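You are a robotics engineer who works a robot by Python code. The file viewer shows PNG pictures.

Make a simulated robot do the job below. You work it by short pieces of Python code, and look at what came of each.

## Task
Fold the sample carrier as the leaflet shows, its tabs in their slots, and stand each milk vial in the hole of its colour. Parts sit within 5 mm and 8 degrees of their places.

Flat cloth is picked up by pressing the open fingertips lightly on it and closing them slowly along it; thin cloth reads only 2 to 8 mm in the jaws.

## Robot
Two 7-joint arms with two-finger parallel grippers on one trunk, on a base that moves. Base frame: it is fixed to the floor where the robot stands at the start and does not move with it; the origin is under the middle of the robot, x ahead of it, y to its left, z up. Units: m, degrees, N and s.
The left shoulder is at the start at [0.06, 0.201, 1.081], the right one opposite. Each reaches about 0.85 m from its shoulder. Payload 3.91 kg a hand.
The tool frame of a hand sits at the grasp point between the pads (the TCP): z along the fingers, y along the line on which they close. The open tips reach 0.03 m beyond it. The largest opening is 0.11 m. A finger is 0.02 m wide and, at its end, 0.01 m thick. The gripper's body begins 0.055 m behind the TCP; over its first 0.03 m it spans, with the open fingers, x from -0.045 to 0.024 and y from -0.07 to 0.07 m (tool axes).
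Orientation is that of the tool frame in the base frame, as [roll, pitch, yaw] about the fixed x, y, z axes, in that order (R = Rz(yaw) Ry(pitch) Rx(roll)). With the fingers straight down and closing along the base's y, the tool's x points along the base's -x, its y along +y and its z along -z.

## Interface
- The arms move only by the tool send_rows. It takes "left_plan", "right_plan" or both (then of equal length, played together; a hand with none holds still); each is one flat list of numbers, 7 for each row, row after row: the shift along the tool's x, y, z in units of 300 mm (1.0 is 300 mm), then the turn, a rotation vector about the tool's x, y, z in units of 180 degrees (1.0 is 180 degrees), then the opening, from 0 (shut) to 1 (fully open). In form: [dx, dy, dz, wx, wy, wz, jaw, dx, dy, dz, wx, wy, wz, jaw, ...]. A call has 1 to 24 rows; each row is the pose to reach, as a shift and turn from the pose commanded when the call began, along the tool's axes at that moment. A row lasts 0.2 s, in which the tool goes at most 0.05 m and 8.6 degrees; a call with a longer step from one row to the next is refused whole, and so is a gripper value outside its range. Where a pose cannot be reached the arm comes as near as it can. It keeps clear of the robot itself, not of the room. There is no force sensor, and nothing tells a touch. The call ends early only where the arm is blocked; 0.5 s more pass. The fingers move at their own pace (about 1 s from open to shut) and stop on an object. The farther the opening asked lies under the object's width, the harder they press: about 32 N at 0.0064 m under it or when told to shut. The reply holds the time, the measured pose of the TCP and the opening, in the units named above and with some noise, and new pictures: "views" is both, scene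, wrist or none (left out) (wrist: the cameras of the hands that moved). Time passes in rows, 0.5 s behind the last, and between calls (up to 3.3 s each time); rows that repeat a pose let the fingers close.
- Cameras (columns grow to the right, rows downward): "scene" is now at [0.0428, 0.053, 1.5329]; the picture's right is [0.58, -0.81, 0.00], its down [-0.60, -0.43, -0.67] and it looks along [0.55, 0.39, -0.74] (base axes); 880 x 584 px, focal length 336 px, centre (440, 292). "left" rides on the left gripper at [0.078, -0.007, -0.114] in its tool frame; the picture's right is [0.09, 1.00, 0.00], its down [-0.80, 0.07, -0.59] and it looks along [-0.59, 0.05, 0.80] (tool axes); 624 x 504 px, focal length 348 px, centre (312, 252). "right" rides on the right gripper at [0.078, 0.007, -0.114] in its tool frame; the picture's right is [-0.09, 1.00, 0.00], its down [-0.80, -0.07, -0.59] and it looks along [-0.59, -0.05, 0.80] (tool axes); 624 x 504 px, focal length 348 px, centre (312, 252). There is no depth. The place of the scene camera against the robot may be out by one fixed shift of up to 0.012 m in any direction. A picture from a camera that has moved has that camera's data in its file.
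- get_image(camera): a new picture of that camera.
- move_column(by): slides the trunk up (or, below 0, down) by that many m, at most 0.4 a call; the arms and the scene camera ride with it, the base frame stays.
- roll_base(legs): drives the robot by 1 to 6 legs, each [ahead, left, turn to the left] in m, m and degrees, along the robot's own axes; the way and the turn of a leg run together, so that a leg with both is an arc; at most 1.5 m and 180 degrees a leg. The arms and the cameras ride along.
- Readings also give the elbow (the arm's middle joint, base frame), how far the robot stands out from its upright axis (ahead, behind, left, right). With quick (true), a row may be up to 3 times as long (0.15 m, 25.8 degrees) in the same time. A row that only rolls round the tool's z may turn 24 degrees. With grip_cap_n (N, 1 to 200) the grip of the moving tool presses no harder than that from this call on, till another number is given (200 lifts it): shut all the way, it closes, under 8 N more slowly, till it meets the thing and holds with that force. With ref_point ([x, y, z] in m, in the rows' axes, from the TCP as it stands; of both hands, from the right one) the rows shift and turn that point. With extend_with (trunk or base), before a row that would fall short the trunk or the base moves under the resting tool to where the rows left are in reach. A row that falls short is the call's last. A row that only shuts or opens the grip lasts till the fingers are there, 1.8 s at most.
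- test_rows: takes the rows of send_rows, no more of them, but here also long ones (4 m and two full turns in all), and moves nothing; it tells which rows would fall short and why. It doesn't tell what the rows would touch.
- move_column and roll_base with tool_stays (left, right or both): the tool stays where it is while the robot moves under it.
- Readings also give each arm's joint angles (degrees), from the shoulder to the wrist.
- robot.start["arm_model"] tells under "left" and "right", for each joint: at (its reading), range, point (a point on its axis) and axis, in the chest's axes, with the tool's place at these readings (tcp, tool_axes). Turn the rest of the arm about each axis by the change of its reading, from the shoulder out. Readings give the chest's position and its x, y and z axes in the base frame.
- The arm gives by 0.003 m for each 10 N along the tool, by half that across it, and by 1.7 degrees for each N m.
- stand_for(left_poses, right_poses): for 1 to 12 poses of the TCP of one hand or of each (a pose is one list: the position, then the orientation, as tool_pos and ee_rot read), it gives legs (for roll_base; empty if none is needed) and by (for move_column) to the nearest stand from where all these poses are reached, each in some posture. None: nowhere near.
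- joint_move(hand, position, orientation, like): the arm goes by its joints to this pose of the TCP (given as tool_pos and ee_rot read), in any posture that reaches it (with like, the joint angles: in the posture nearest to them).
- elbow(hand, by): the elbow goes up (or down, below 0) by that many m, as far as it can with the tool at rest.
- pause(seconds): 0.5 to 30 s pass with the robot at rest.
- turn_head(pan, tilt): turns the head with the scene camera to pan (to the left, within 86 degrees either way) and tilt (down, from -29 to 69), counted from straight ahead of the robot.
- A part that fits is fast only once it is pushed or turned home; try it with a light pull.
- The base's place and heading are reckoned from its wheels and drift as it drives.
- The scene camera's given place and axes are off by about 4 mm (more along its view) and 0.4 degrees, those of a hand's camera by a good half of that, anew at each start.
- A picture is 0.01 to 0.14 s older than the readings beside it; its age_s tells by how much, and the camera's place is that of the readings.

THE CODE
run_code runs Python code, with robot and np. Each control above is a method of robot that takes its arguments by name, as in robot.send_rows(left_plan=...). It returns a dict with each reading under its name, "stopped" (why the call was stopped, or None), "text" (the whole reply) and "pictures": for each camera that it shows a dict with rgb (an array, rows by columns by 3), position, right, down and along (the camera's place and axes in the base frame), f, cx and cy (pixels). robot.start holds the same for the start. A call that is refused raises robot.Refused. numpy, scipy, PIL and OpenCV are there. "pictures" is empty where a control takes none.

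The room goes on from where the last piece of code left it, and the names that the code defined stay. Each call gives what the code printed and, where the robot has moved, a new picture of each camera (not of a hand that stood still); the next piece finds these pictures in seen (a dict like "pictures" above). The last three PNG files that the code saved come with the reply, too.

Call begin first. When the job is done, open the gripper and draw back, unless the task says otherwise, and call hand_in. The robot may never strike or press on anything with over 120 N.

Request:
begin()

```text
The code runs in /workdir/runs/start0.
clock: 0.0
left_tool_pos: [0.1817, 0.5676, 1.1278]
left_ee_rot: [-179.9, 0.0, -179.9]
left_opening: 0.1098
left_joint angles: [59.3, -4.6, -4.9, 90.0, -9.2, 76.6, -63.5]
left_elbow: [0.0501, 0.2976, 1.4049]
right_tool_pos: [0.3082, 0.0223, 1.19]
right_ee_rot: [180.0, -0.3, 180.0]
right_opening: 0.1098
right_joint angles: [-62.0, 18.8, -12.9, 90.5, -8.7, 86.6, 50.9]
right_elbow: [0.1123, -0.2213, 1.4173]
trunk travel left (down, up): [-0.525, 0.065]
robot x, y, heading: [-0.0033, -0.0025, -0.1]
stands out: [0.361, 0.287, 0.638, 0.294]
chest position: [0.0007, 0.0007, 1.0802]
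chest axes: [[1.0, 0.0, -0.0008], [0.0, 1.0, -0.0011], [0.0008, 0.0011, 1.0]]
head pan, tilt: [35.6, 47.6]
at 0 s; pictures: scene, right, left
```

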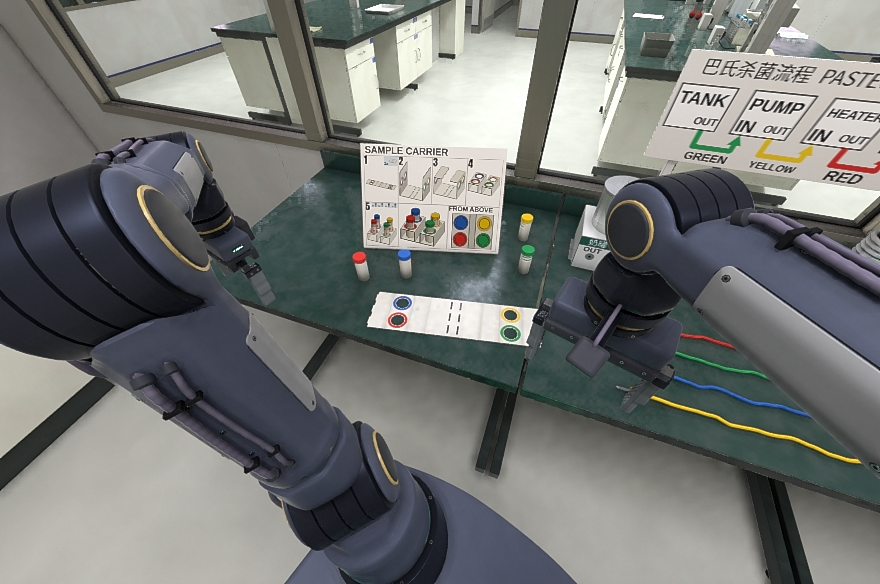

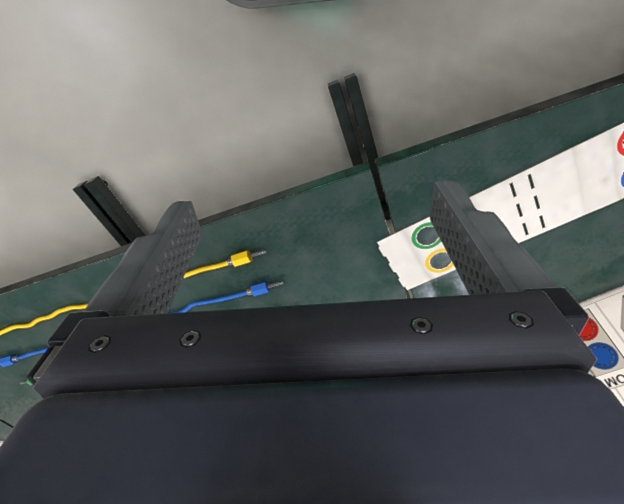

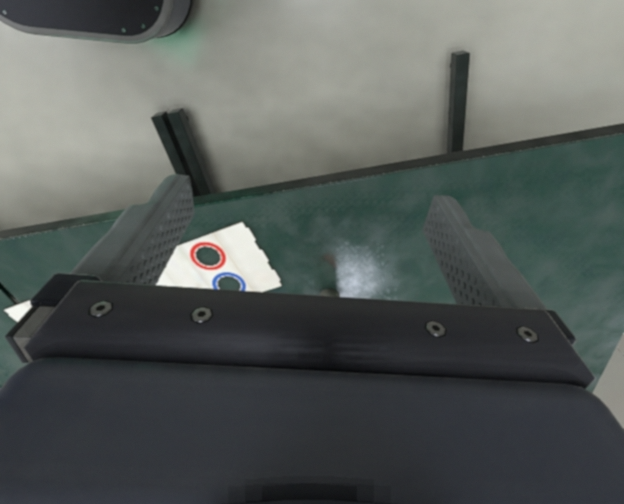

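```python
from PIL import Image
import json
s=robot.start
print(s.keys())
print({k:v for k,v in s.items() if k not in('pictures','text')})
for k,p in s['pictures'].items():
    print(k,{a:b for a,b in p.items() if a!='rgb'})
im=Image.fromarray(s['pictures']['scene']['rgb'])
im.crop((350,135,520,265)).resize((1360,1040),Image.LANCZOS).save('leaf.png')
im.crop((340,200,560,360)).resize((1320,960),Image.LANCZOS).save('card.png')
```

```text
dict_keys(['stopped', 'text', 'clock', 'left_tool_pos', 'left_ee_rot', 'left_opening', 'left_joint angles', 'left_elbow', 'right_tool_pos', 'right_ee_rot', 'right_opening', 'right_joint angles', 'right_elbow', 'trunk travel left (down, up)', 'robot x, y, heading', 'stands out', 'chest position', 'chest axes', 'head pan, tilt', 'pictures', 'arm_model'])
{'stopped': None, 'clock': 0.0, 'left_tool_pos': [0.1817, 0.5676, 1.1278], 'left_ee_rot': [-179.9, 0.0, -179.9], 'left_opening': 0.1098, 'left_joint angles': [59.3, -4.6, -4.9, 90.0, -9.2, 76.6, -63.5], 'left_elbow': [0.0501, 0.2976, 1.4049], 'right_tool_pos': [0.3082, 0.0223, 1.19], 'right_ee_rot': [180.0, -0.3, 180.0], 'right_opening': 0.1098, 'right_joint angles': [-62.0, 18.8, -12.9, 90.5, -8.7, 86.6, 50.9], 'right_elbow': [0.1123, -0.2213, 1.4173], 'trunk travel left (down, up)': [-0.525, 0.065], 'robot x, y, heading': [-0.0033, -0.0025, -0.1], 'stands out': [0.361, 0.287, 0.638, 0.294], 'chest position': [0.0007, 0.0007, 1.0802], 'chest axes': [[1.0, 0.0, -0.0008], [0.0, 1.0, -0.0011], [0.0008, 0.0011, 1.0]], 'head pan, tilt': [35.6, 47.6], 'arm_model': {'left': {'at': [59.3, -4.64, -4.9, 90.0, -9.22, 76.59, -63.53], 'range': [[-129.0, 129.0], [-84.0, 118.0], [-147.0, 147.0], [2.0, 152.0], [-164.0, 164.0], [-115.0, 115.0], [-172.0, 172.0]], 'point': [[0.0593, 0.1452, -0.1508], [0.0592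, 0.2002, 0.0005], [0.0549, 0.2282, 0.0979], [0.045, 0.2933, 0.3251], [0.0883, 0.3803, 0.3021], [0.1803, 0.5651, 0.2531], [0.1804, 0.5652, 0.1831]], 'axis': [[-0.0007, 0.3419, 0.9398], [-0.8598, 0.4797, -0.1752], [0.042, -0.2754, -0.9604], [-0.9001, 0.4069, -0.156], [-0.4337, -0.871, 0.2307], [-0.8952, 0.4457, -0.0002], [-0.0007, -0.0011, 1.0]], 'slides': [False, False, False, False, False, False, False], 'tcp': [0.1805, 0.5653, 0.0481], 'tool_axes': [[-1.0, 0.0, -0.0007], [0.0, 1.0, 0.0011], [0.0007, 0.0011, -1.0]]}, 'right': {'at': [-61.96, 18.84, -12.87, 90.47, -8.7, 86.57, 50.95], 'range': [[-129.0, 129.0], [-84.0, 118.0], [-147.0, 147.0], [2.0, 152.0], [-164.0, 164.0], [-115.0, 115.0], [-172.0, 172.0]], 'point': [[0.0593, -0.1472, -0.1511], [0.0592, -0.2026, 0.0], [0.0745, -0.2085, 0.1001], [0.1102, -0.2222, 0.3336], [0.173, -0.1448, 0.3277], [0.3065, 0.0197, 0.3152], [0.3064, 0.0198, 0.2452]], 'axis': [[0.0007, 0.3439, -0.939], [-0.8827, 0.4414, 0.161], [0.151, -0.0579, 0.9868], [-0.7615, 0.6297, 0.1535], [0.6291, 0.7751, -0.0591], [-0.7764, 0.6303, 0.0025], [-0.0015, 0.0022, -1.0]], 'slides': [False, False, False, False, False, False, False], 'tcp': [0.3062, 0.0201, 0.1102], 'tool_axes': [[-1.0, 0.0004, 0.0015], [0.0004, 1.0, 0.0022], [-0.0015, 0.0022, -1.0]]}}}
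scene {'position': array([0.0428, 0.053 , 1.5329]), 'right': array([ 5.828e-01, -8.126e-01,  4.000e-04]), 'down': array([-0.6003, -0.4309, -0.6738]), 'along': array([ 0.5477,  0.3924, -0.739 ]), 'f': 335.9, 'cx': 440.0, 'cy': 292.0, 'age_s': 0.027}
right {'position': array([0.2307, 0.0274, 1.3036]), 'right': array([8.770e-02, 9.962e-01, 4.000e-04]), 'down': array([ 0.8022, -0.0709,  0.5928]), 'along': array([ 0.5905, -0.0516, -0.8054]), 'f': 347.9, 'cx': 312.0, 'cy': 252.0, 'age_s': 0.025}
left {'position': array([0.1057, 0.5619, 1.2398]), 'right': array([-8.710e-02,  9.962e-01, -9.000e-04]), 'down': array([0.8014, 0.0707, 0.594 ]), 'along': array([ 0.5919,  0.051 , -0.8044]), 'f': 347.9, 'cx': 312.0, 'cy': 252.0, 'age_s': 0.031}
at 0 s; pictures: leaf.png, card.png
```

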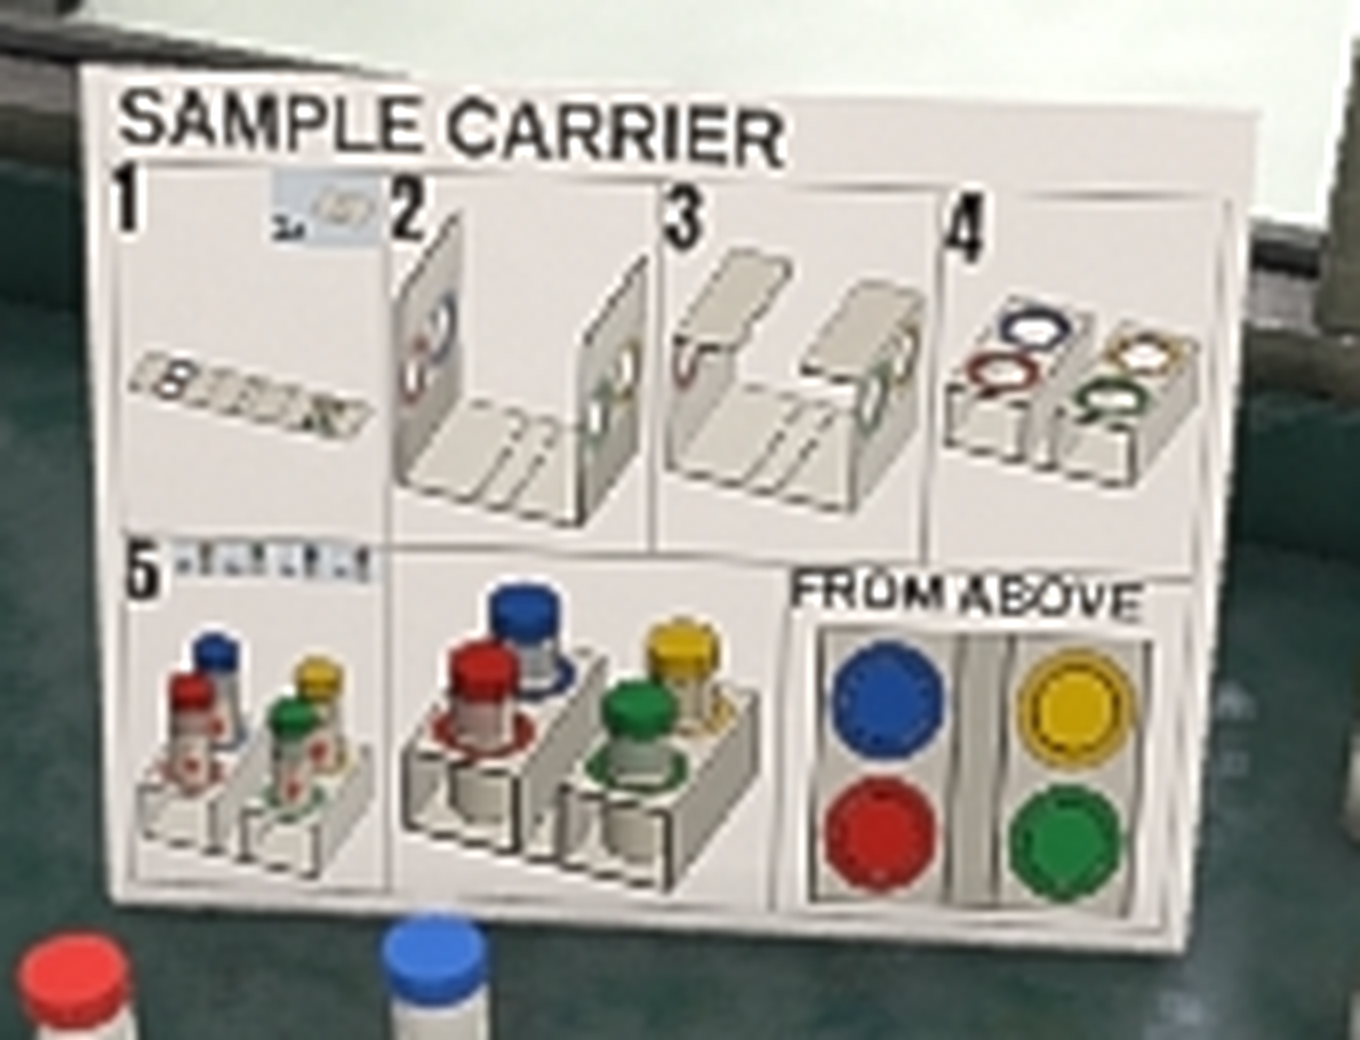

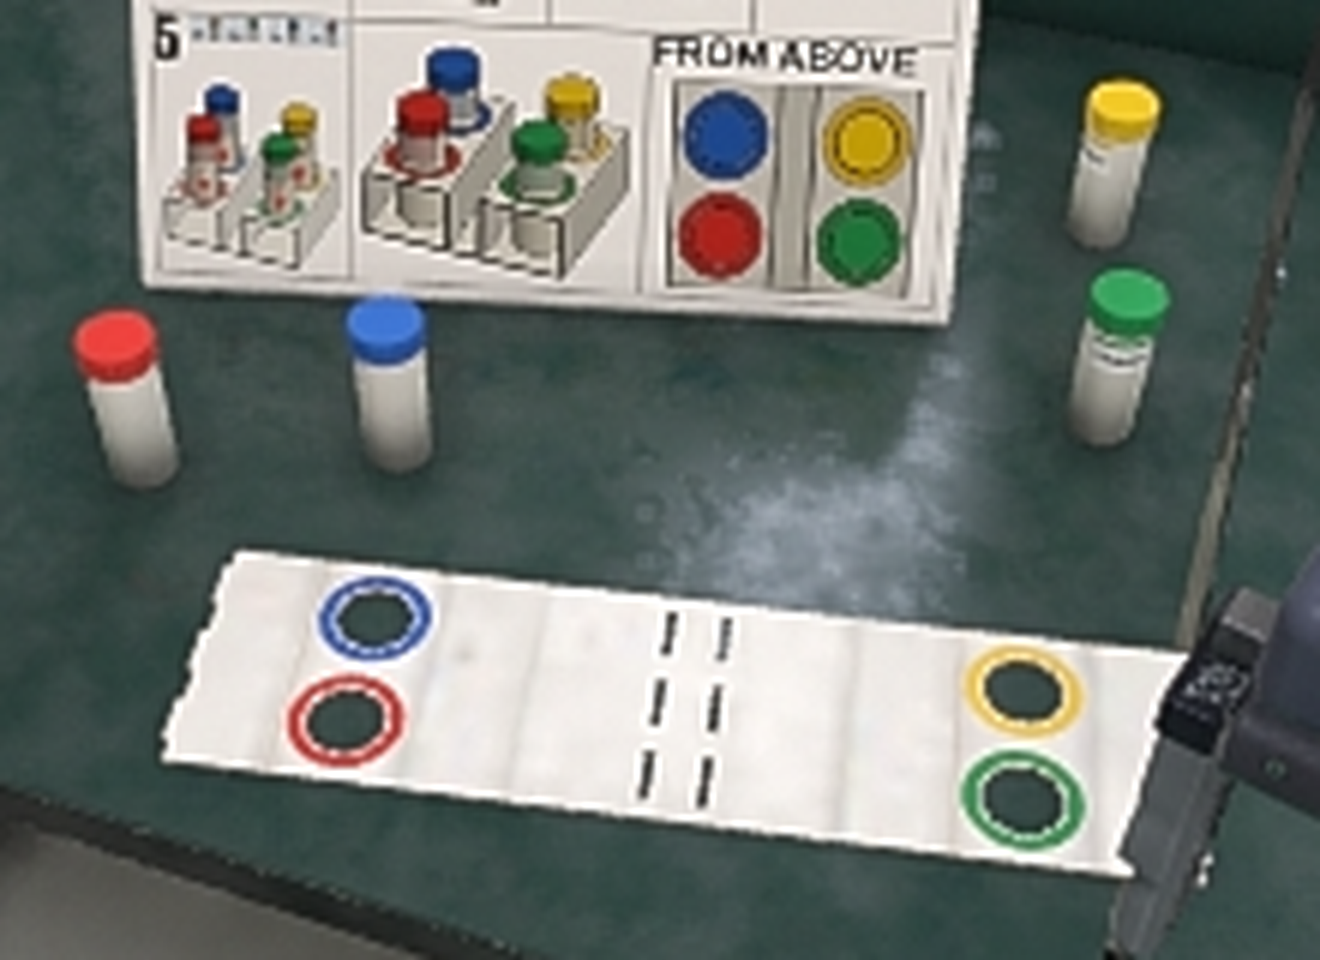

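```python
from scipy.spatial.transform import Rotation as Rot
import cv2
np.set_printoptions(precision=4,suppress=True)
def ray(p,u,v):
    d=np.array(p['along'])+np.array(p['right'])*(u-p['cx'])/p['f']+np.array(p['down'])*(v-p['cy'])/p['f']
    return np.array(p['position'],float),d/np.linalg.norm(d)
def tri(*obs):
    A=np.zeros((3,3));b=np.zeros(3);rs=[]
    for p,u,v in obs:
        o,d=ray(p,u,v);M=np.eye(3)-np.outer(d,d);A+=M;b+=M@o;rs.append((o,M))
    x=np.linalg.solve(A,b)
    return x,[round(float(np.linalg.norm(M@(x-o))),4) for o,M in rs]
def onz(p,u,v,z):
    o,d=ray(p,u,v);return o+d*(z-o[2])/d[2]
def proj(p,X):
    X=np.atleast_2d(X)-np.array(p['position']);z=X@np.array(p['along'])
    return np.stack([p['cx']+p['f']*(X@np.array(p['right']))/z,p['cy']+p['f']*(X@np.array(p['down']))/z],1)
P0=s['pictures']
print(tri((P0['scene'],397.5,320),(P0['left'],208,255)))
print(tri((P0['scene'],402.5,303),(P0['left'],229,284)))
print(tri((P0['scene'],510.5,333),(P0['right'],427,236)))
print(tri((P0['scene'],510.5,315),(P0['right'],440,260)))
print(tri((P0['scene'],367.3,326.5),(P0['left'],243,222)))
print(tri((P0['scene'],379.5,292),(P0['left'],281,287)))
```

```text
(array([0.4041, 0.4439, 0.8569]), [0.0008, 0.0008])
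(array([0.4547, 0.4699, 0.8574]), [0.0009, 0.0009])
(array([0.6244, 0.2178, 0.7367]), [0.0025, 0.0025])
(array([0.6713, 0.2442, 0.754 ]), [0.0035, 0.0035])
(array([0.3463, 0.4931, 0.8554]), [0.0018, 0.0018])
(array([0.4489, 0.5455, 0.8602]), [0.0028, 0.0028])
at 0 s; pictures: none, as the robot has not moved
```

```python
Z=0.857
sc=P0['scene']
for n,(u,v) in dict(edge1=(240,296),edge2=(400,353),edge3=(519,391),edge4=(700,443),edge5=(870,488),c1=(367.3,326.5),c2=(379.5,292),c3=(529,346),red=(363.5,277),blue=(406,274.5),green=(524,270.5),yel=(523.5,238),leafL=(364,248),leafR=(498,254),slot=(454.5,318),box=(575,265)).items():
    print(n,onz(sc,u,v,Z))
print('foot',onz(sc,488,475,0.03),onz(sc,508,395,0.03))
r=robot.turn_head(pan=0,tilt=60)
Image.fromarray(r['pictures']['scene']['rgb']).save('a.png')
r=robot.turn_head(pan=75,tilt=50)
Image.fromarray(r['pictures']['scene']['rgb']).save('b.png')
r=robot.turn_head(pan=-60,tilt=50)
```

```text
edge1 [0.2179 0.8409 0.857 ]
edge2 [0.3326 0.3754 0.857 ]
edge3 [0.4089 0.1066 0.857 ]
edge4 [ 0.5158 -0.2262  0.857 ]
edge5 [ 0.6063 -0.4841  0.857 ]
c1 [0.3438 0.4912 0.857 ]
c2 [0.4477 0.5457 0.857 ]
c3 [0.526 0.139 0.857]
red [0.464  0.6218 0.857 ]
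blue [0.5421 0.5303 0.857 ]
green [0.7538 0.2636 0.857 ]
yel [0.8886 0.3313 0.857 ]
leafL [0.5563 0.7101 0.857 ]
leafR [0.7733 0.3598 0.857 ]
slot [0.4925 0.3298 0.857 ]
box [0.8623 0.1522 0.857 ]
foot [0.4558 0.1094 0.03  ] [0.8083 0.2052 0.03  ]
at 6 s; pictures: scene, a.png, b.png
```

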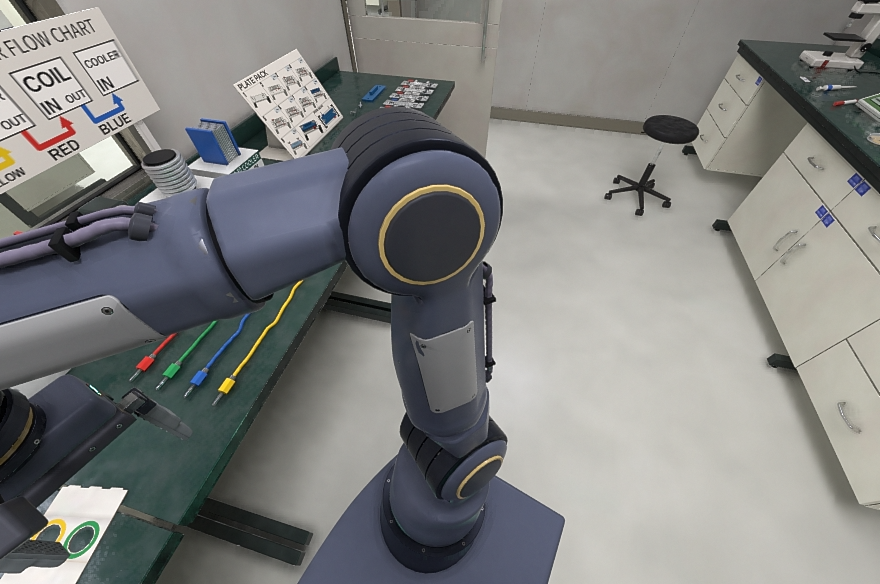

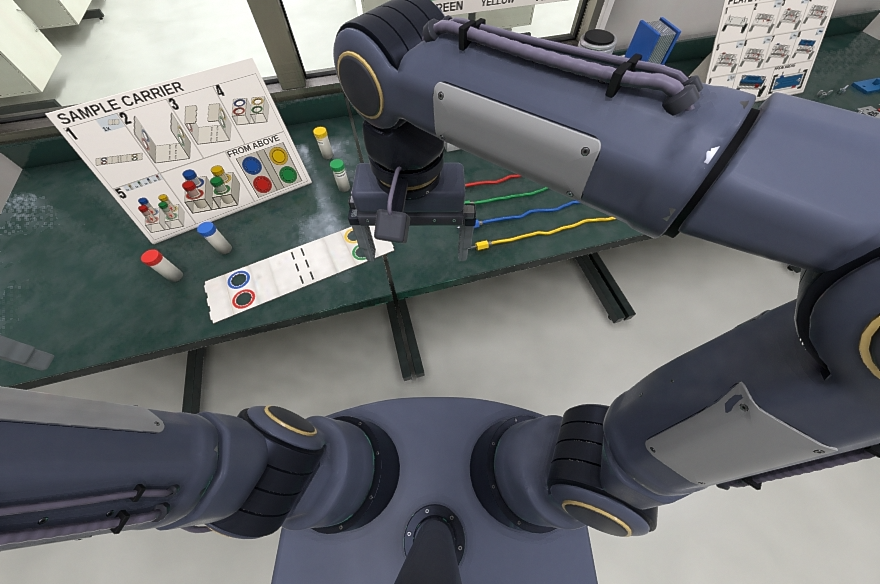

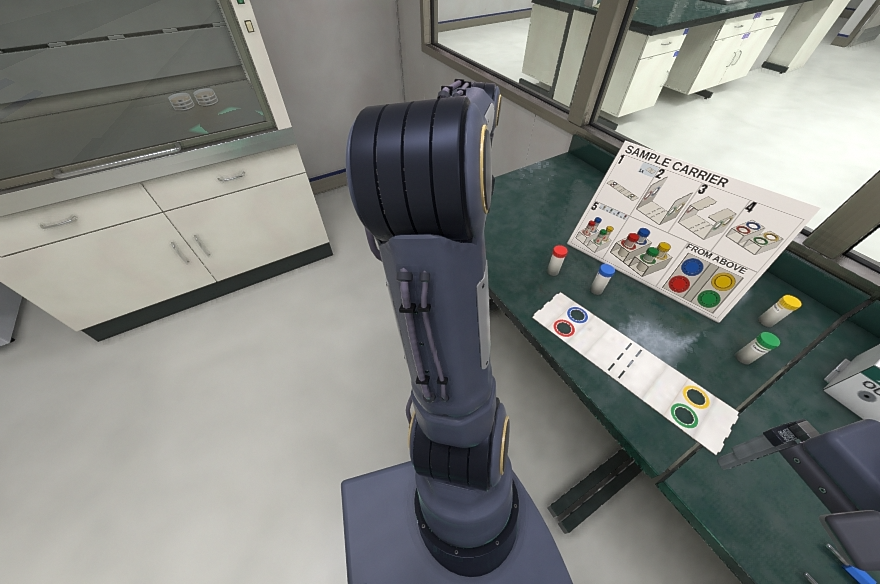

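```python
r=robot.roll_base(legs=[[0.015,0.088,0],[0,0,27]])
print(r['text'])
r=robot.turn_head(pan=0,tilt=52)
print(r['text'])
```

```text
clock: 8.4
left_tool_pos: [-0.0772, 0.6789, 1.1276]
left_ee_rot: [-180.0, -0.1, -153.2]
left_opening: 0.1098
left_joint angles: [59.3, -4.6, -4.9, 89.9, -9.2, 76.7, -63.6]
left_elbow: [-0.0749, 0.3738, 1.4044]
right_tool_pos: [0.2799, 0.2486, 1.1906]
right_ee_rot: [-179.9, -0.3, -153.3]
right_opening: 0.1098
right_joint angles: [-62.0, 18.9, -12.8, 90.4, -8.7, 86.7, 51.0]
right_elbow: [0.212, -0.0539, 1.4149]
trunk travel left (down, up): [-0.525, 0.065]
robot x, y, heading: [0.0157, 0.0911, 26.8]
stands out: [0.361, 0.287, 0.638, 0.295]
chest position: [0.0153, 0.0919, 1.0806]
chest axes: [[0.8928, 0.4504, -0.0008], [-0.4504, 0.8928, -0.001], [0.0003, 0.0012, 1.0]]
head pan, tilt: [-60.0, 49.9]
clock: 10.1
left_tool_pos: [-0.0767, 0.6791, 1.1275]
left_ee_rot: [-180.0, -0.1, -153.3]
left_opening: 0.1098
left_joint angles: [59.3, -4.6, -4.9, 90.0, -9.2, 76.7, -63.5]
left_elbow: [-0.0749, 0.3738, 1.4044]
right_tool_pos: [0.28, 0.2484, 1.1906]
right_ee_rot: [-179.9, -0.3, -153.3]
right_opening: 0.1098
right_joint angles: [-62.0, 18.9, -12.8, 90.4, -8.7, 86.7, 51.0]
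right_elbow: [0.212, -0.0539, 1.4149]
trunk travel left (down, up): [-0.525, 0.065]
robot x, y, heading: [0.0157, 0.0911, 26.7]
stands out: [0.361, 0.287, 0.638, 0.294]
chest position: [0.0152, 0.092, 1.0806]
chest axes: [[0.8933, 0.4495, -0.0008], [-0.4495, 0.8933, -0.0011], [0.0002, 0.0013, 1.0]]
head pan, tilt: [0.0, 52.0]
at 10 s; pictures: scene, right, left
```

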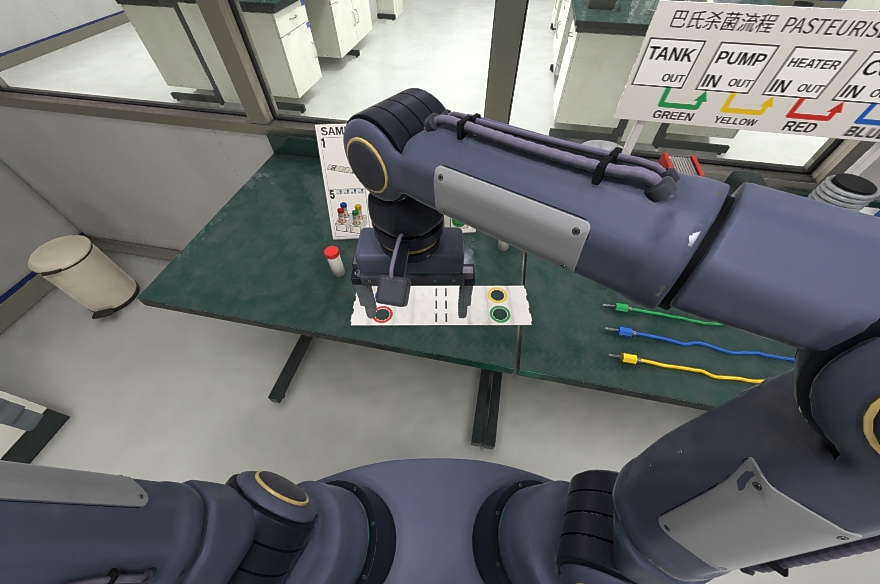

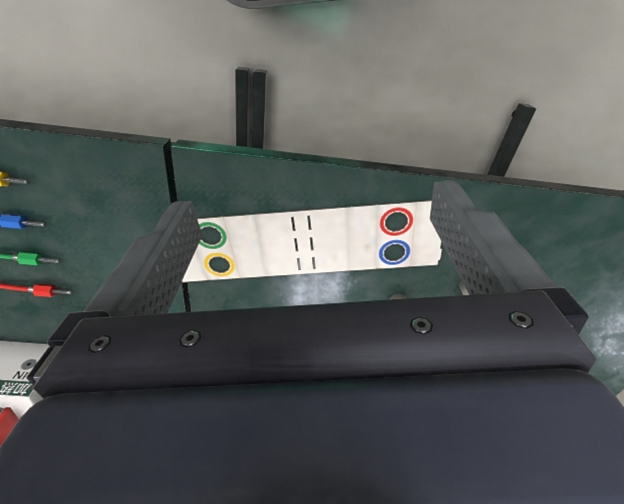

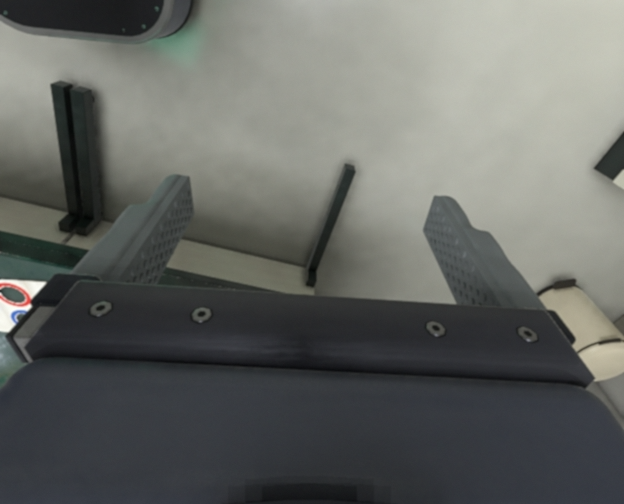

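```python
from scipy.spatial.transform import Slerp
W0=np.array([0.0157,0.0911,0.]);RW=Rot.from_euler('z',26.7,degrees=True).as_matrix()
def toW(p): return RW.T@(np.array(p,float)-W0)
def toB(p): return RW@np.array(p,float)+W0
def camW(p):
    q=dict(p);q['position']=toW(p['position'])
    for k in('right','down','along'): q[k]=RW.T@np.array(p[k])
    return q
ST={}; CMD={}; JAW={'left':1.0,'right':1.0}; LAST=[None]
def upd(r):
    LAST[0]=r
    for h in('left','right'):
        if h+'_tool_pos' in r:
            ST[h]=(toW(r[h+'_tool_pos']),RW.T@Rot.from_euler('xyz',r[h+'_ee_rot'],degrees=True).as_matrix())
    return r
upd(r)
for h in ST: CMD[h]=ST[h]
def Rx(a): return Rot.from_euler('x',a,degrees=True).as_matrix()
def Ry(a): return Rot.from_euler('y',a,degrees=True).as_matrix()
def Rz(a): return Rot.from_euler('z',a,degrees=True).as_matrix()
RD=np.diag([-1.,1,-1])
def ang(A,B): return np.degrees(Rot.from_matrix(A.T@B).magnitude())
def interp(p0,R0,j0,wps,step,astep):
    out=[]
    for w in wps:
        p1=p0 if w[0] is None else np.array(w[0],float);R1=R0 if (len(w)<2 or w[1] is None) else w[1];j1=j0 if(len(w)<3 or w[2] is None) else w[2]
        n=max(1,int(np.ceil(np.linalg.norm(p1-p0)/step-1e-6)),int(np.ceil(ang(R0,R1)/astep-1e-6)))
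        rv=Rot.from_matrix(R0.T@R1).as_rotvec()
        for i in range(1,n+1):
            out.append((p0+(p1-p0)*i/n,R0@Rot.from_rotvec(rv*i/n).as_matrix(),j1))
        p0,R0,j0=p1,R1,j1
    return out
def rows(base,seq):
    p0,R0=base;o=[]
    for p,R,j in seq:
        o+=list(R0.T@(p-p0)/0.3)+list(Rot.from_matrix(R0.T@R).as_rotvec()/np.pi)+[float(np.clip(j,0,1))]
    return [float(x) for x in o]
def status(hs=('left','right')):
    r=LAST[0]
    for h in hs:
        p,R=ST[h];print(h,'p',p,'z',R[:,2].round(3),'y',R[:,1].round(3),'open',r[h+'_opening'],'q',r[h+'_joint angles'],'elb',toW(r[h+'_elbow']).round(3))
def go(left=None,right=None,step=0.03,astep=7,sync=True,views='none',**kw):
    plans={h:w for h,w in(('left',left),('right',right)) if w is not None}
    seqs={}
    for h,w in plans.items():
        if isinstance(w,tuple): w=[w]
        if sync is True or (isinstance(sync,(list,tuple)) and h in sync): CMD[h]=ST[h]
        seqs[h]=interp(*CMD[h],JAW[h],w,step,astep)
    n=max(len(q) for q in seqs.values())
    for q in seqs.values(): q+= [q[-1]]*(n-len(q))
    for i in range(0,n,24):
        a={h+'_plan':rows(CMD[h],q[i:i+24]) for h,q in seqs.items()}
        r=upd(robot.send_rows(views=views if i+24>=n else 'none',**a,**kw))
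        for h,q in seqs.items():
            e=q[i:i+24][-1];CMD[h]=(e[0],e[1]);JAW[h]=e[2]
        if r['stopped']:
            print('STOPPED',r['stopped']);print(r['text'])
            for h in seqs: CMD[h]=ST[h]
            raise RuntimeError('stopped')
    for h in seqs:
        e=np.linalg.norm(ST[h][0]-CMD[h][0]);a=ang(ST[h][1],CMD[h][1])
        if e>0.003 or a>1.5: print('lag',h,ST[h][0]-CMD[h][0],round(a,2))
    return r
def test(h,wps):
    if isinstance(wps,tuple): wps=[wps]
    seq=[(np.array(w[0],float),w[1],1.0) for w in wps]
    r=robot.test_rows(**{h+'_plan':rows(ST[h],seq)});print(r['text'])
def jm(h,p,R,like=None):
    kw={} if like is None else dict(like=like)
    r=upd(robot.joint_move(hand=h,position=[float(x) for x in toB(p)],orientation=[float(x) for x in Rot.from_matrix(RW@R).as_euler('xyz',degrees=True)],**kw));CMD[h]=ST[h]
    if r['stopped']: print('STOPPED',r['stopped'])
    return r
def pic(c):
    r=robot.get_image(camera=c);upd(r);return camW(r['pictures'][c])
def save(p,name,box=None,k=2,rot=False):
    im=Image.fromarray(p['rgb'])
    if box: im=im.crop(box)
    im=im.resize((int(im.width*k),int(im.height*k)),Image.LANCZOS)
    if rot: im=im.rotate(180)
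    im.save(name)
status()
R=Ry(-43)@RD
print(R)
go(right=([0.66,0.10,1.13],R))
status()
pl=pic('right');save(pl,'a.png',rot=True,k=2.5)
```

```text
left p [0.1817 0.5668 1.1275] z [-0.002 -0.    -1.   ] y [-0.  1. -0.] open 0.1098 q [59.3, -4.6, -4.9, 90.0, -9.2, 76.7, -63.5] elb [0.046 0.293 1.404]
right p [0.3068 0.0218 1.1906] z [-0.005 -0.002 -1.   ] y [-0.     1.    -0.002] open 0.1098 q [-62.0, 18.9, -12.8, 90.4, -8.7, 86.7, 51.0] elb [ 0.11  -0.218  1.415]
[[-0.7314  0.      0.682 ]
 [ 0.      1.      0.    ]
 [-0.682   0.     -0.7314]]
left p [0.1816 0.5678 1.1273] z [-0.002 -0.    -1.   ] y [-0.  1. -0.] open 0.1098 q [59.3, -4.7, -4.9, 90.1, -9.2, 76.7, -63.6] elb [0.043 0.293 1.406]
right p [0.6592 0.0997 1.1327] z [ 0.685 -0.002 -0.729] y [0.004 1.    0.001] open 0.1098 q [-46.4, 57.9, -21.2, 52.1, -28.3, 48.8, 45.7] elb [ 0.256 -0.069  1.321]
at 14 s; pictures: scene, right, a.png
```

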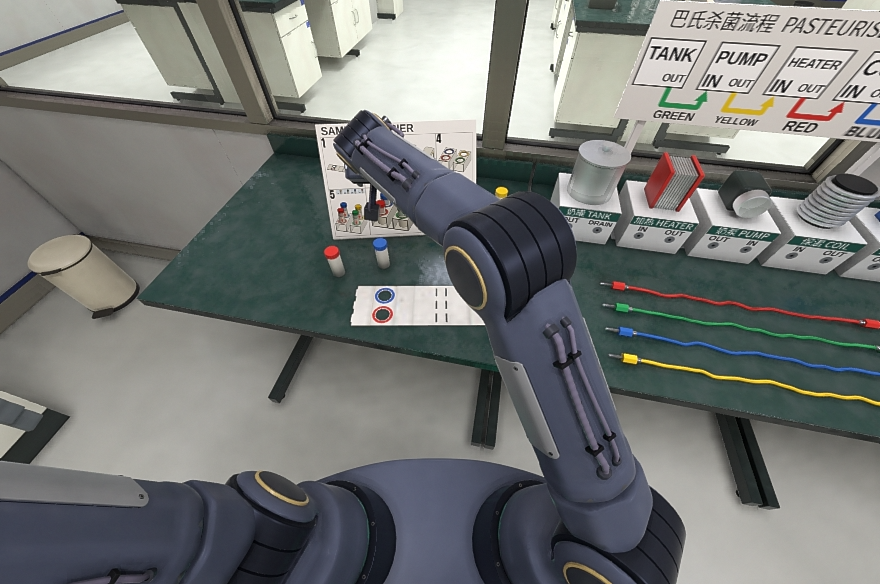

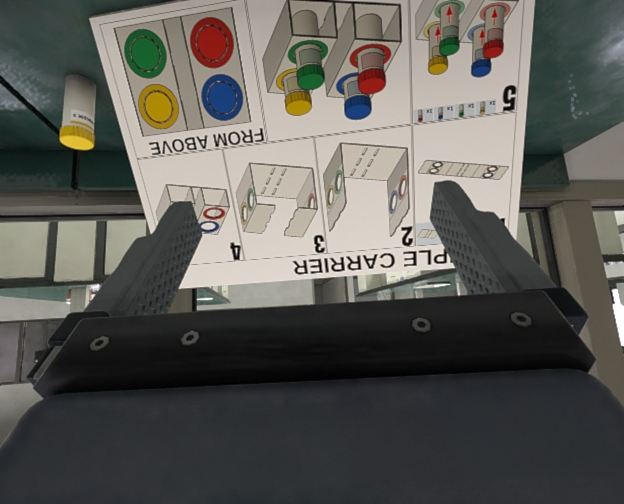

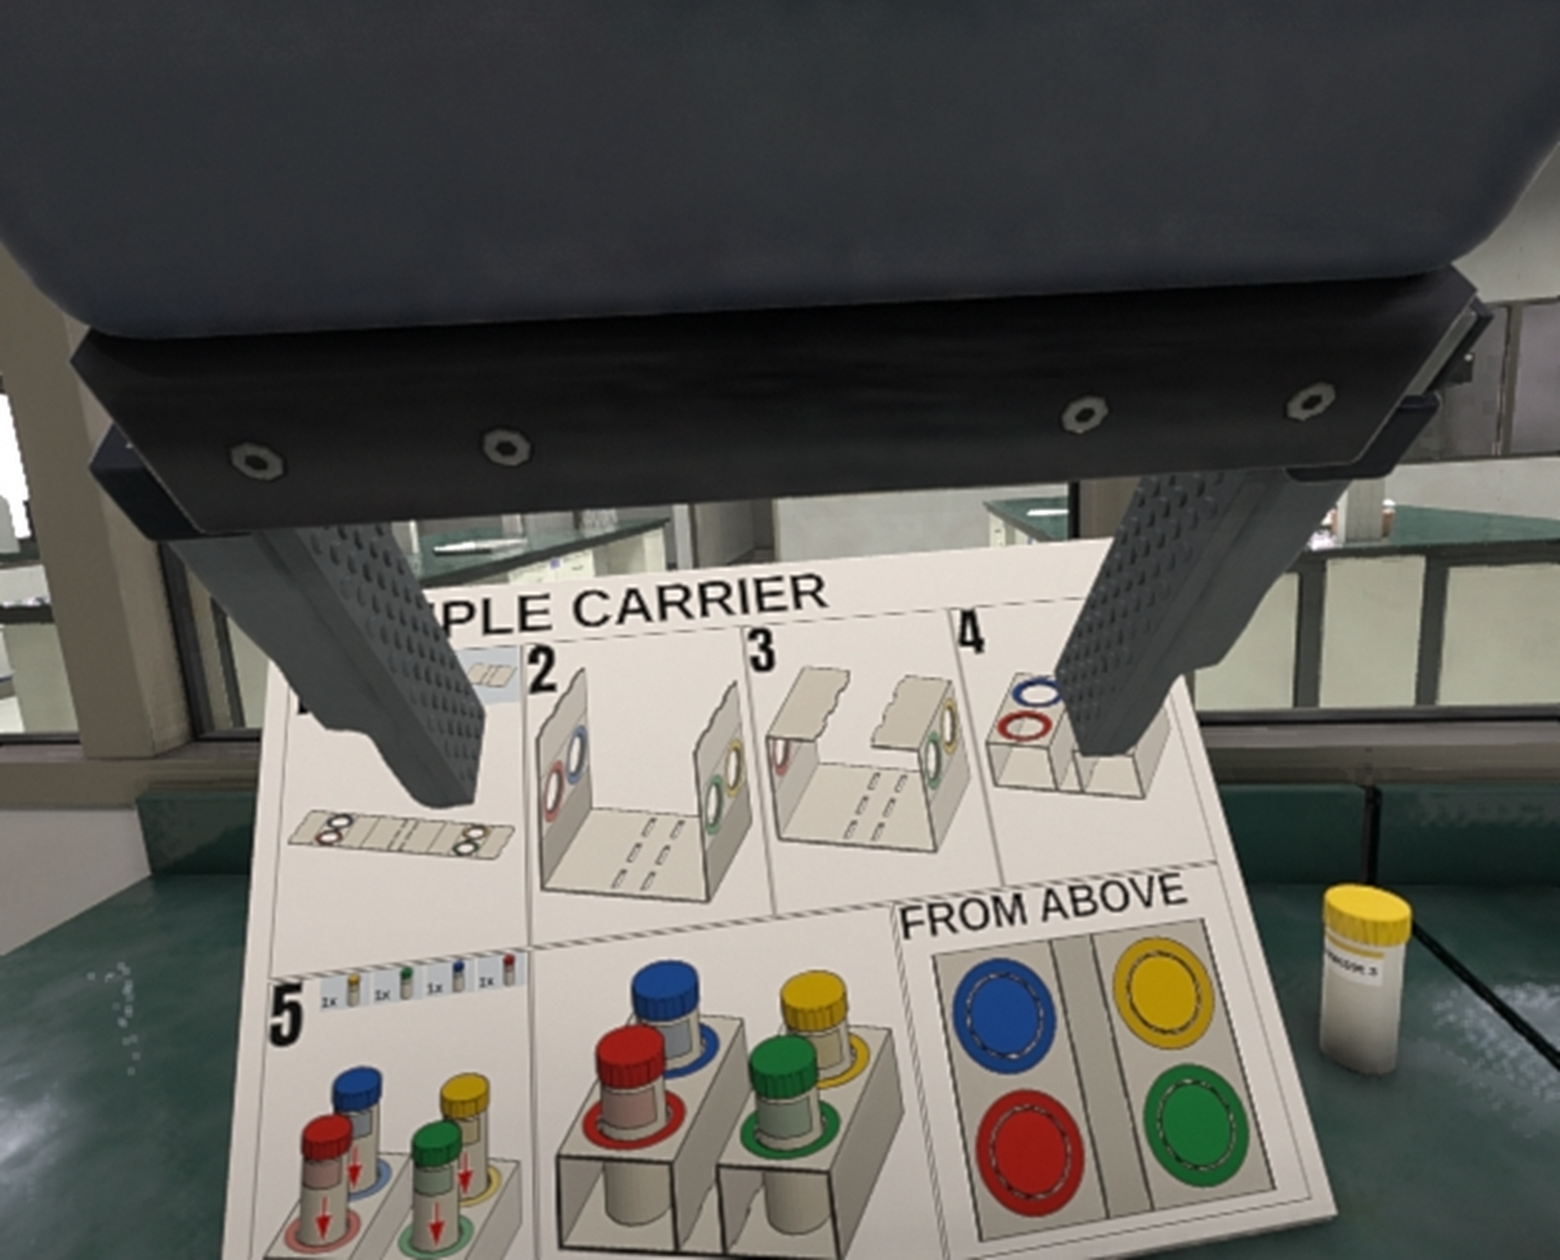

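```python
V=[]
go(right=([0.56,0.0,1.03],RD))
for p in ([0.56,0.0,1.00],[0.56,0.13,0.97],[0.56,-0.13,0.97]):
    go(right=(p,RD));robot.pause(seconds=0.5)
    V.append(pic('right'))
for i,v in enumerate(V): save(v,'abc'[i]+'.png',box=(0,0,624,310),k=2.5)
status()
```

```text
lag right [ 0.003  -0.0004 -0.0005] 0.49
lag right [-0.0036 -0.0003  0.0013] 0.36
Traceback (most recent call last):
  File "code6", line 8, in <module>
    status()
    ~~~~~~^^
  File "code5", line 42, in status
    p,R=ST[h];print(h,'p',p,'z',R[:,2].round(3),'y',R[:,1].round(3),'open',r[h+'_opening'],'q',r[h+'_joint angles'],'elb',toW(r[h+'_elbow']).round(3))
                                                                           ~^^^^^^^^^^^^^^
KeyError: 'left_opening'
at 22 s; pictures: scene, right, a.png, b.png, c.png
```

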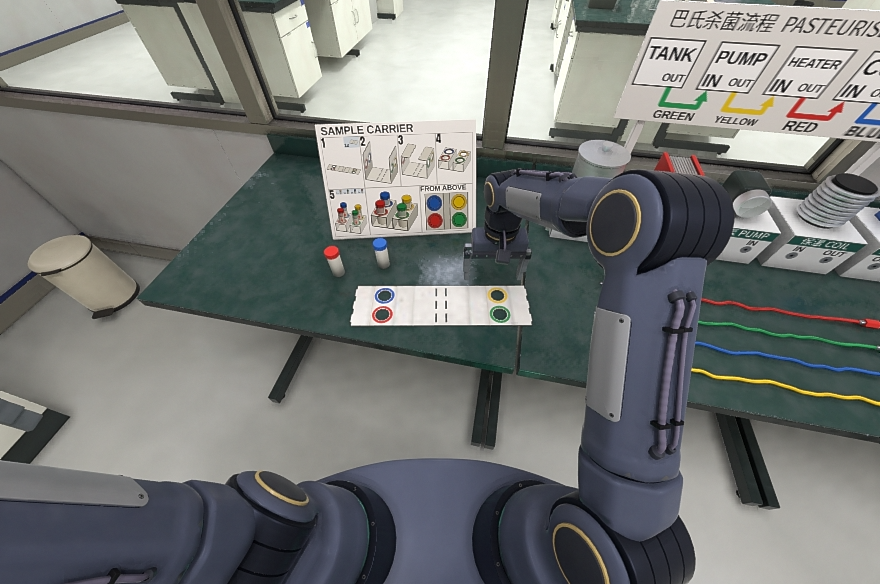

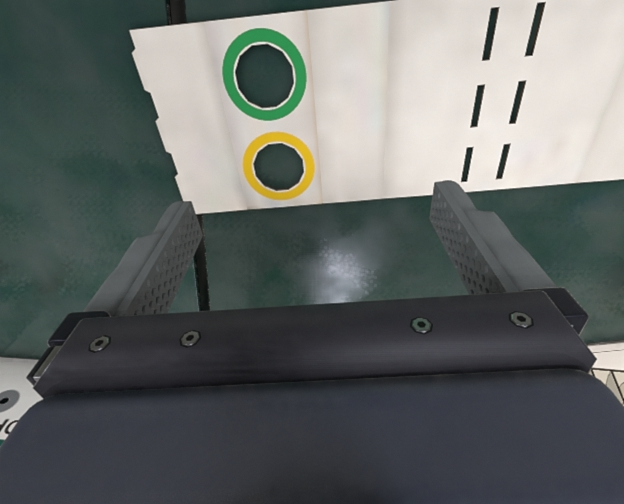

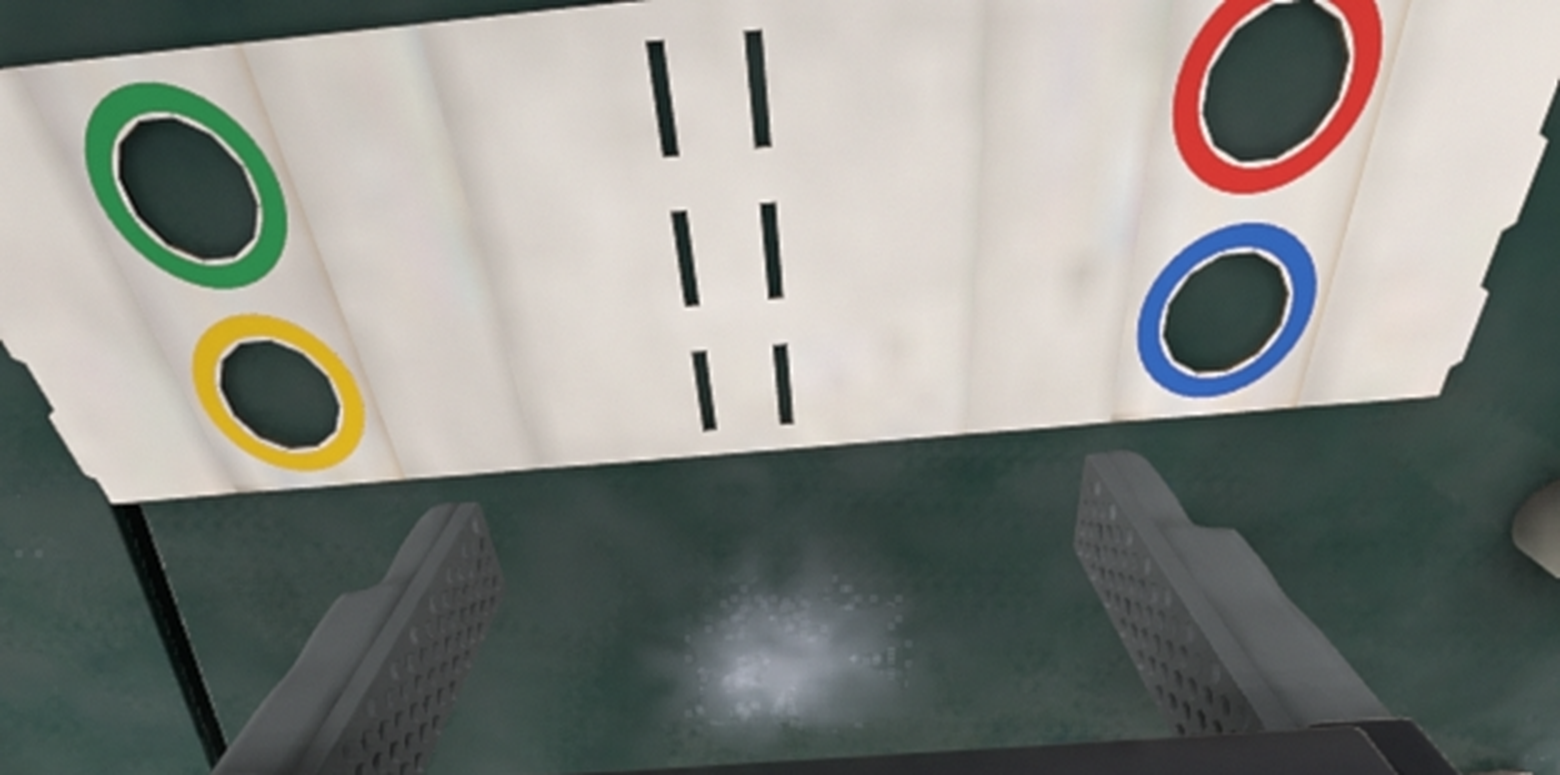

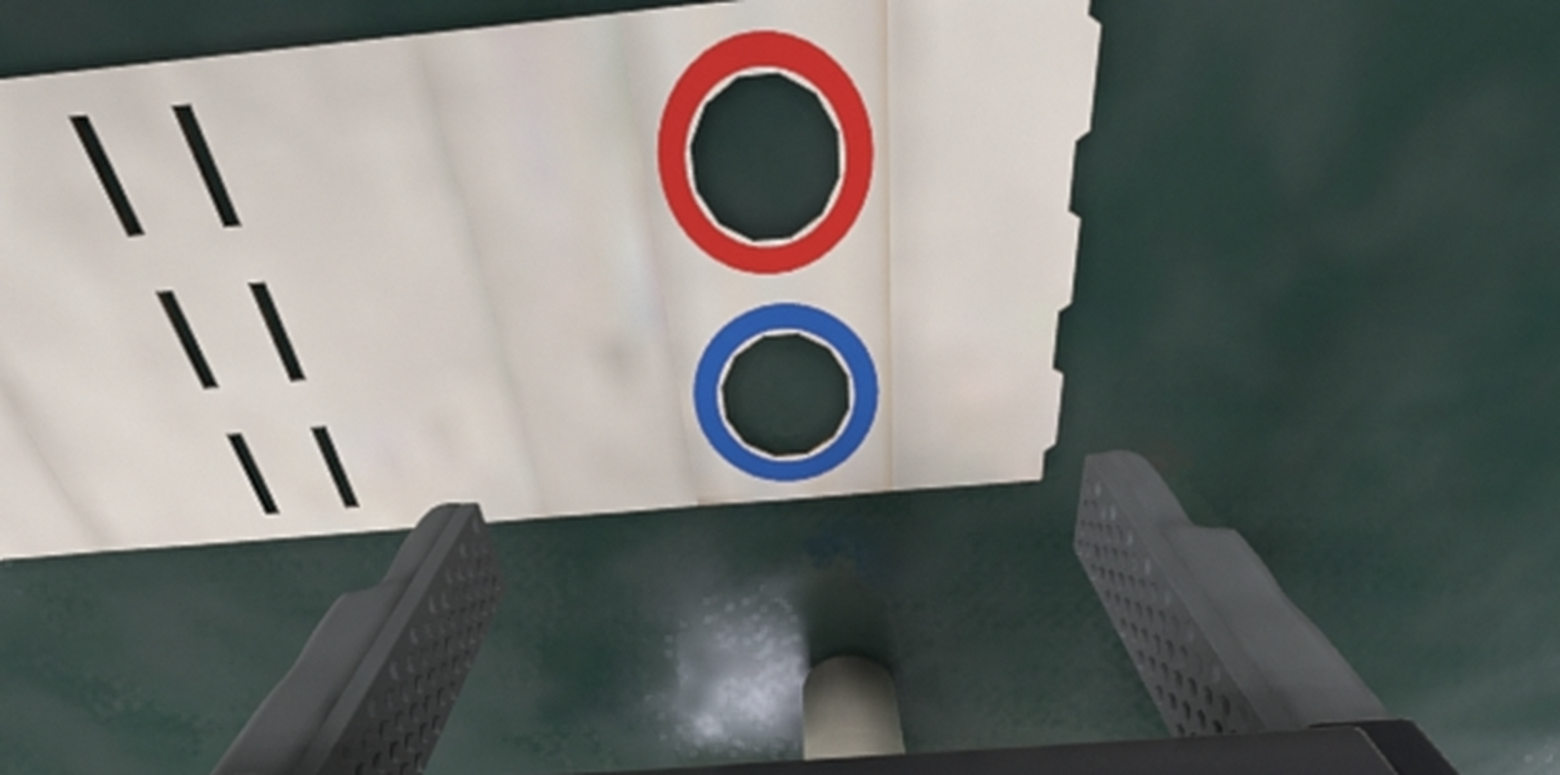

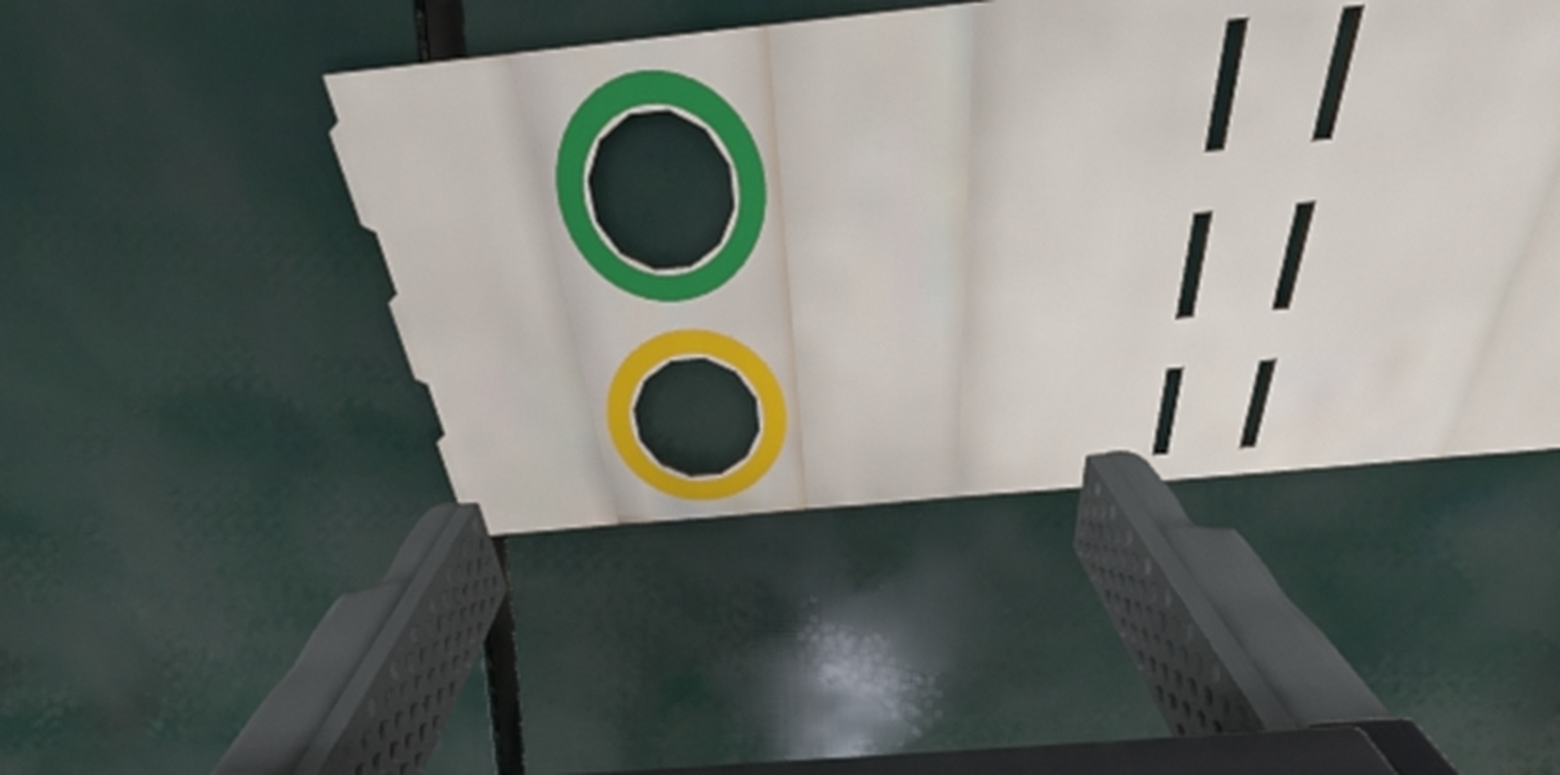

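```python
def upd(r):
    if 'left_opening' in r: LAST[0]=r
    for h in('left','right'):
        if h+'_tool_pos' in r:
            ST[h]=(toW(r[h+'_tool_pos']),RW.T@Rot.from_euler('xyz',r[h+'_ee_rot'],degrees=True).as_matrix())
    return r
k=2.5
def T(*o): return tri(*[(p,u/k,v/k) for p,u,v in o])
print(T((V[0],671,156),(V[1],136,235),(V[2],1214,151)))
print(T((V[0],763,147),(V[1],232,226),(V[2],1322,139)))
print(T((V[0],710,430),(V[1],271,513),(V[2],1161,454)))
print(T((V[0],786,424),(V[1],351,506),(V[2],1248,447)))
print('corner R far',T((V[0],112,503),(V[2],492,536)))
print('corner L far',T((V[0],1440,395),(V[1],1041,479)))
print('blue',T((V[0],1225,312),(V[1],786,394)))
print('yel',T((V[0],280,394),(V[2],697,416)))
def ortho(p,z,x0,x1,y0,y1,res=0.0003):
    xs=np.arange(x1,x0,-res);ys=np.arange(y1,y0,-res)
    X,Y=np.meshgrid(xs,ys,indexing='ij')
    uv=proj(p,np.stack([X.ravel(),Y.ravel(),np.full(X.size,z)],1)).reshape(*X.shape,2).astype(np.float32)
    return cv2.remap(p['rgb'],uv[...,0]-0.5,uv[...,1]-0.5,cv2.INTER_CUBIC)
def orthosave(p,z,x0,x1,y0,y1,name,res=0.0003,g=0.01):
    im=ortho(p,z,x0,x1,y0,y1,res).copy()
    for x in np.arange(np.ceil(x0/g)*g,x1,g):
        i=int(round((x1-x)/res));cv2.line(im,(0,i),(12,i),(255,255,0),1);cv2.putText(im,'%.0f'%(x*1000),(14,i+4),0,0.4,(255,255,0),1)
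    for y in np.arange(np.ceil(y0/g)*g,y1,g):
        j=int(round((y1-y)/res));cv2.line(im,(j,0),(j,12),(255,255,0),1);cv2.putText(im,'%.0f'%(y*1000),(j-12,24),0,0.4,(255,255,0),1)
    Image.fromarray(im).save(name)
```

```text
(array([ 0.5176, -0.0253,  0.8513]), [0.0009, 0.0007, 0.0006])
(array([ 0.5175, -0.0007,  0.8515]), [0.0009, 0.0006, 0.0005])
(array([ 0.5951, -0.0252,  0.8521]), [0.0009, 0.0006, 0.0005])
(array([ 0.5952, -0.0008,  0.8519]), [0.0007, 0.0006, 0.0004])
corner R far (array([ 0.6016, -0.2234,  0.8569]), [0.0003, 0.0003])
corner L far (array([0.6025, 0.2022, 0.8542]), [0.0003, 0.0003])
blue (array([0.5713, 0.1309, 0.853 ]), [0.0003, 0.0003])
yel (array([ 0.5732, -0.1578,  0.8483]), [0.0001, 0.0001])
at 22 s; pictures: none, as the robot has not moved
```

```python
orthosave(V[1],0.852,0.47,0.62,-0.05,0.23,'a.png',res=0.0002)
orthosave(V[2],0.852,0.47,0.62,-0.25,0.03,'b.png',res=0.0002)
orthosave(V[0],0.852,0.47,0.62,-0.25,0.23,'c.png',res=0.0003)
```

```text
at 22 s; pictures: a.png, b.png, c.png
```

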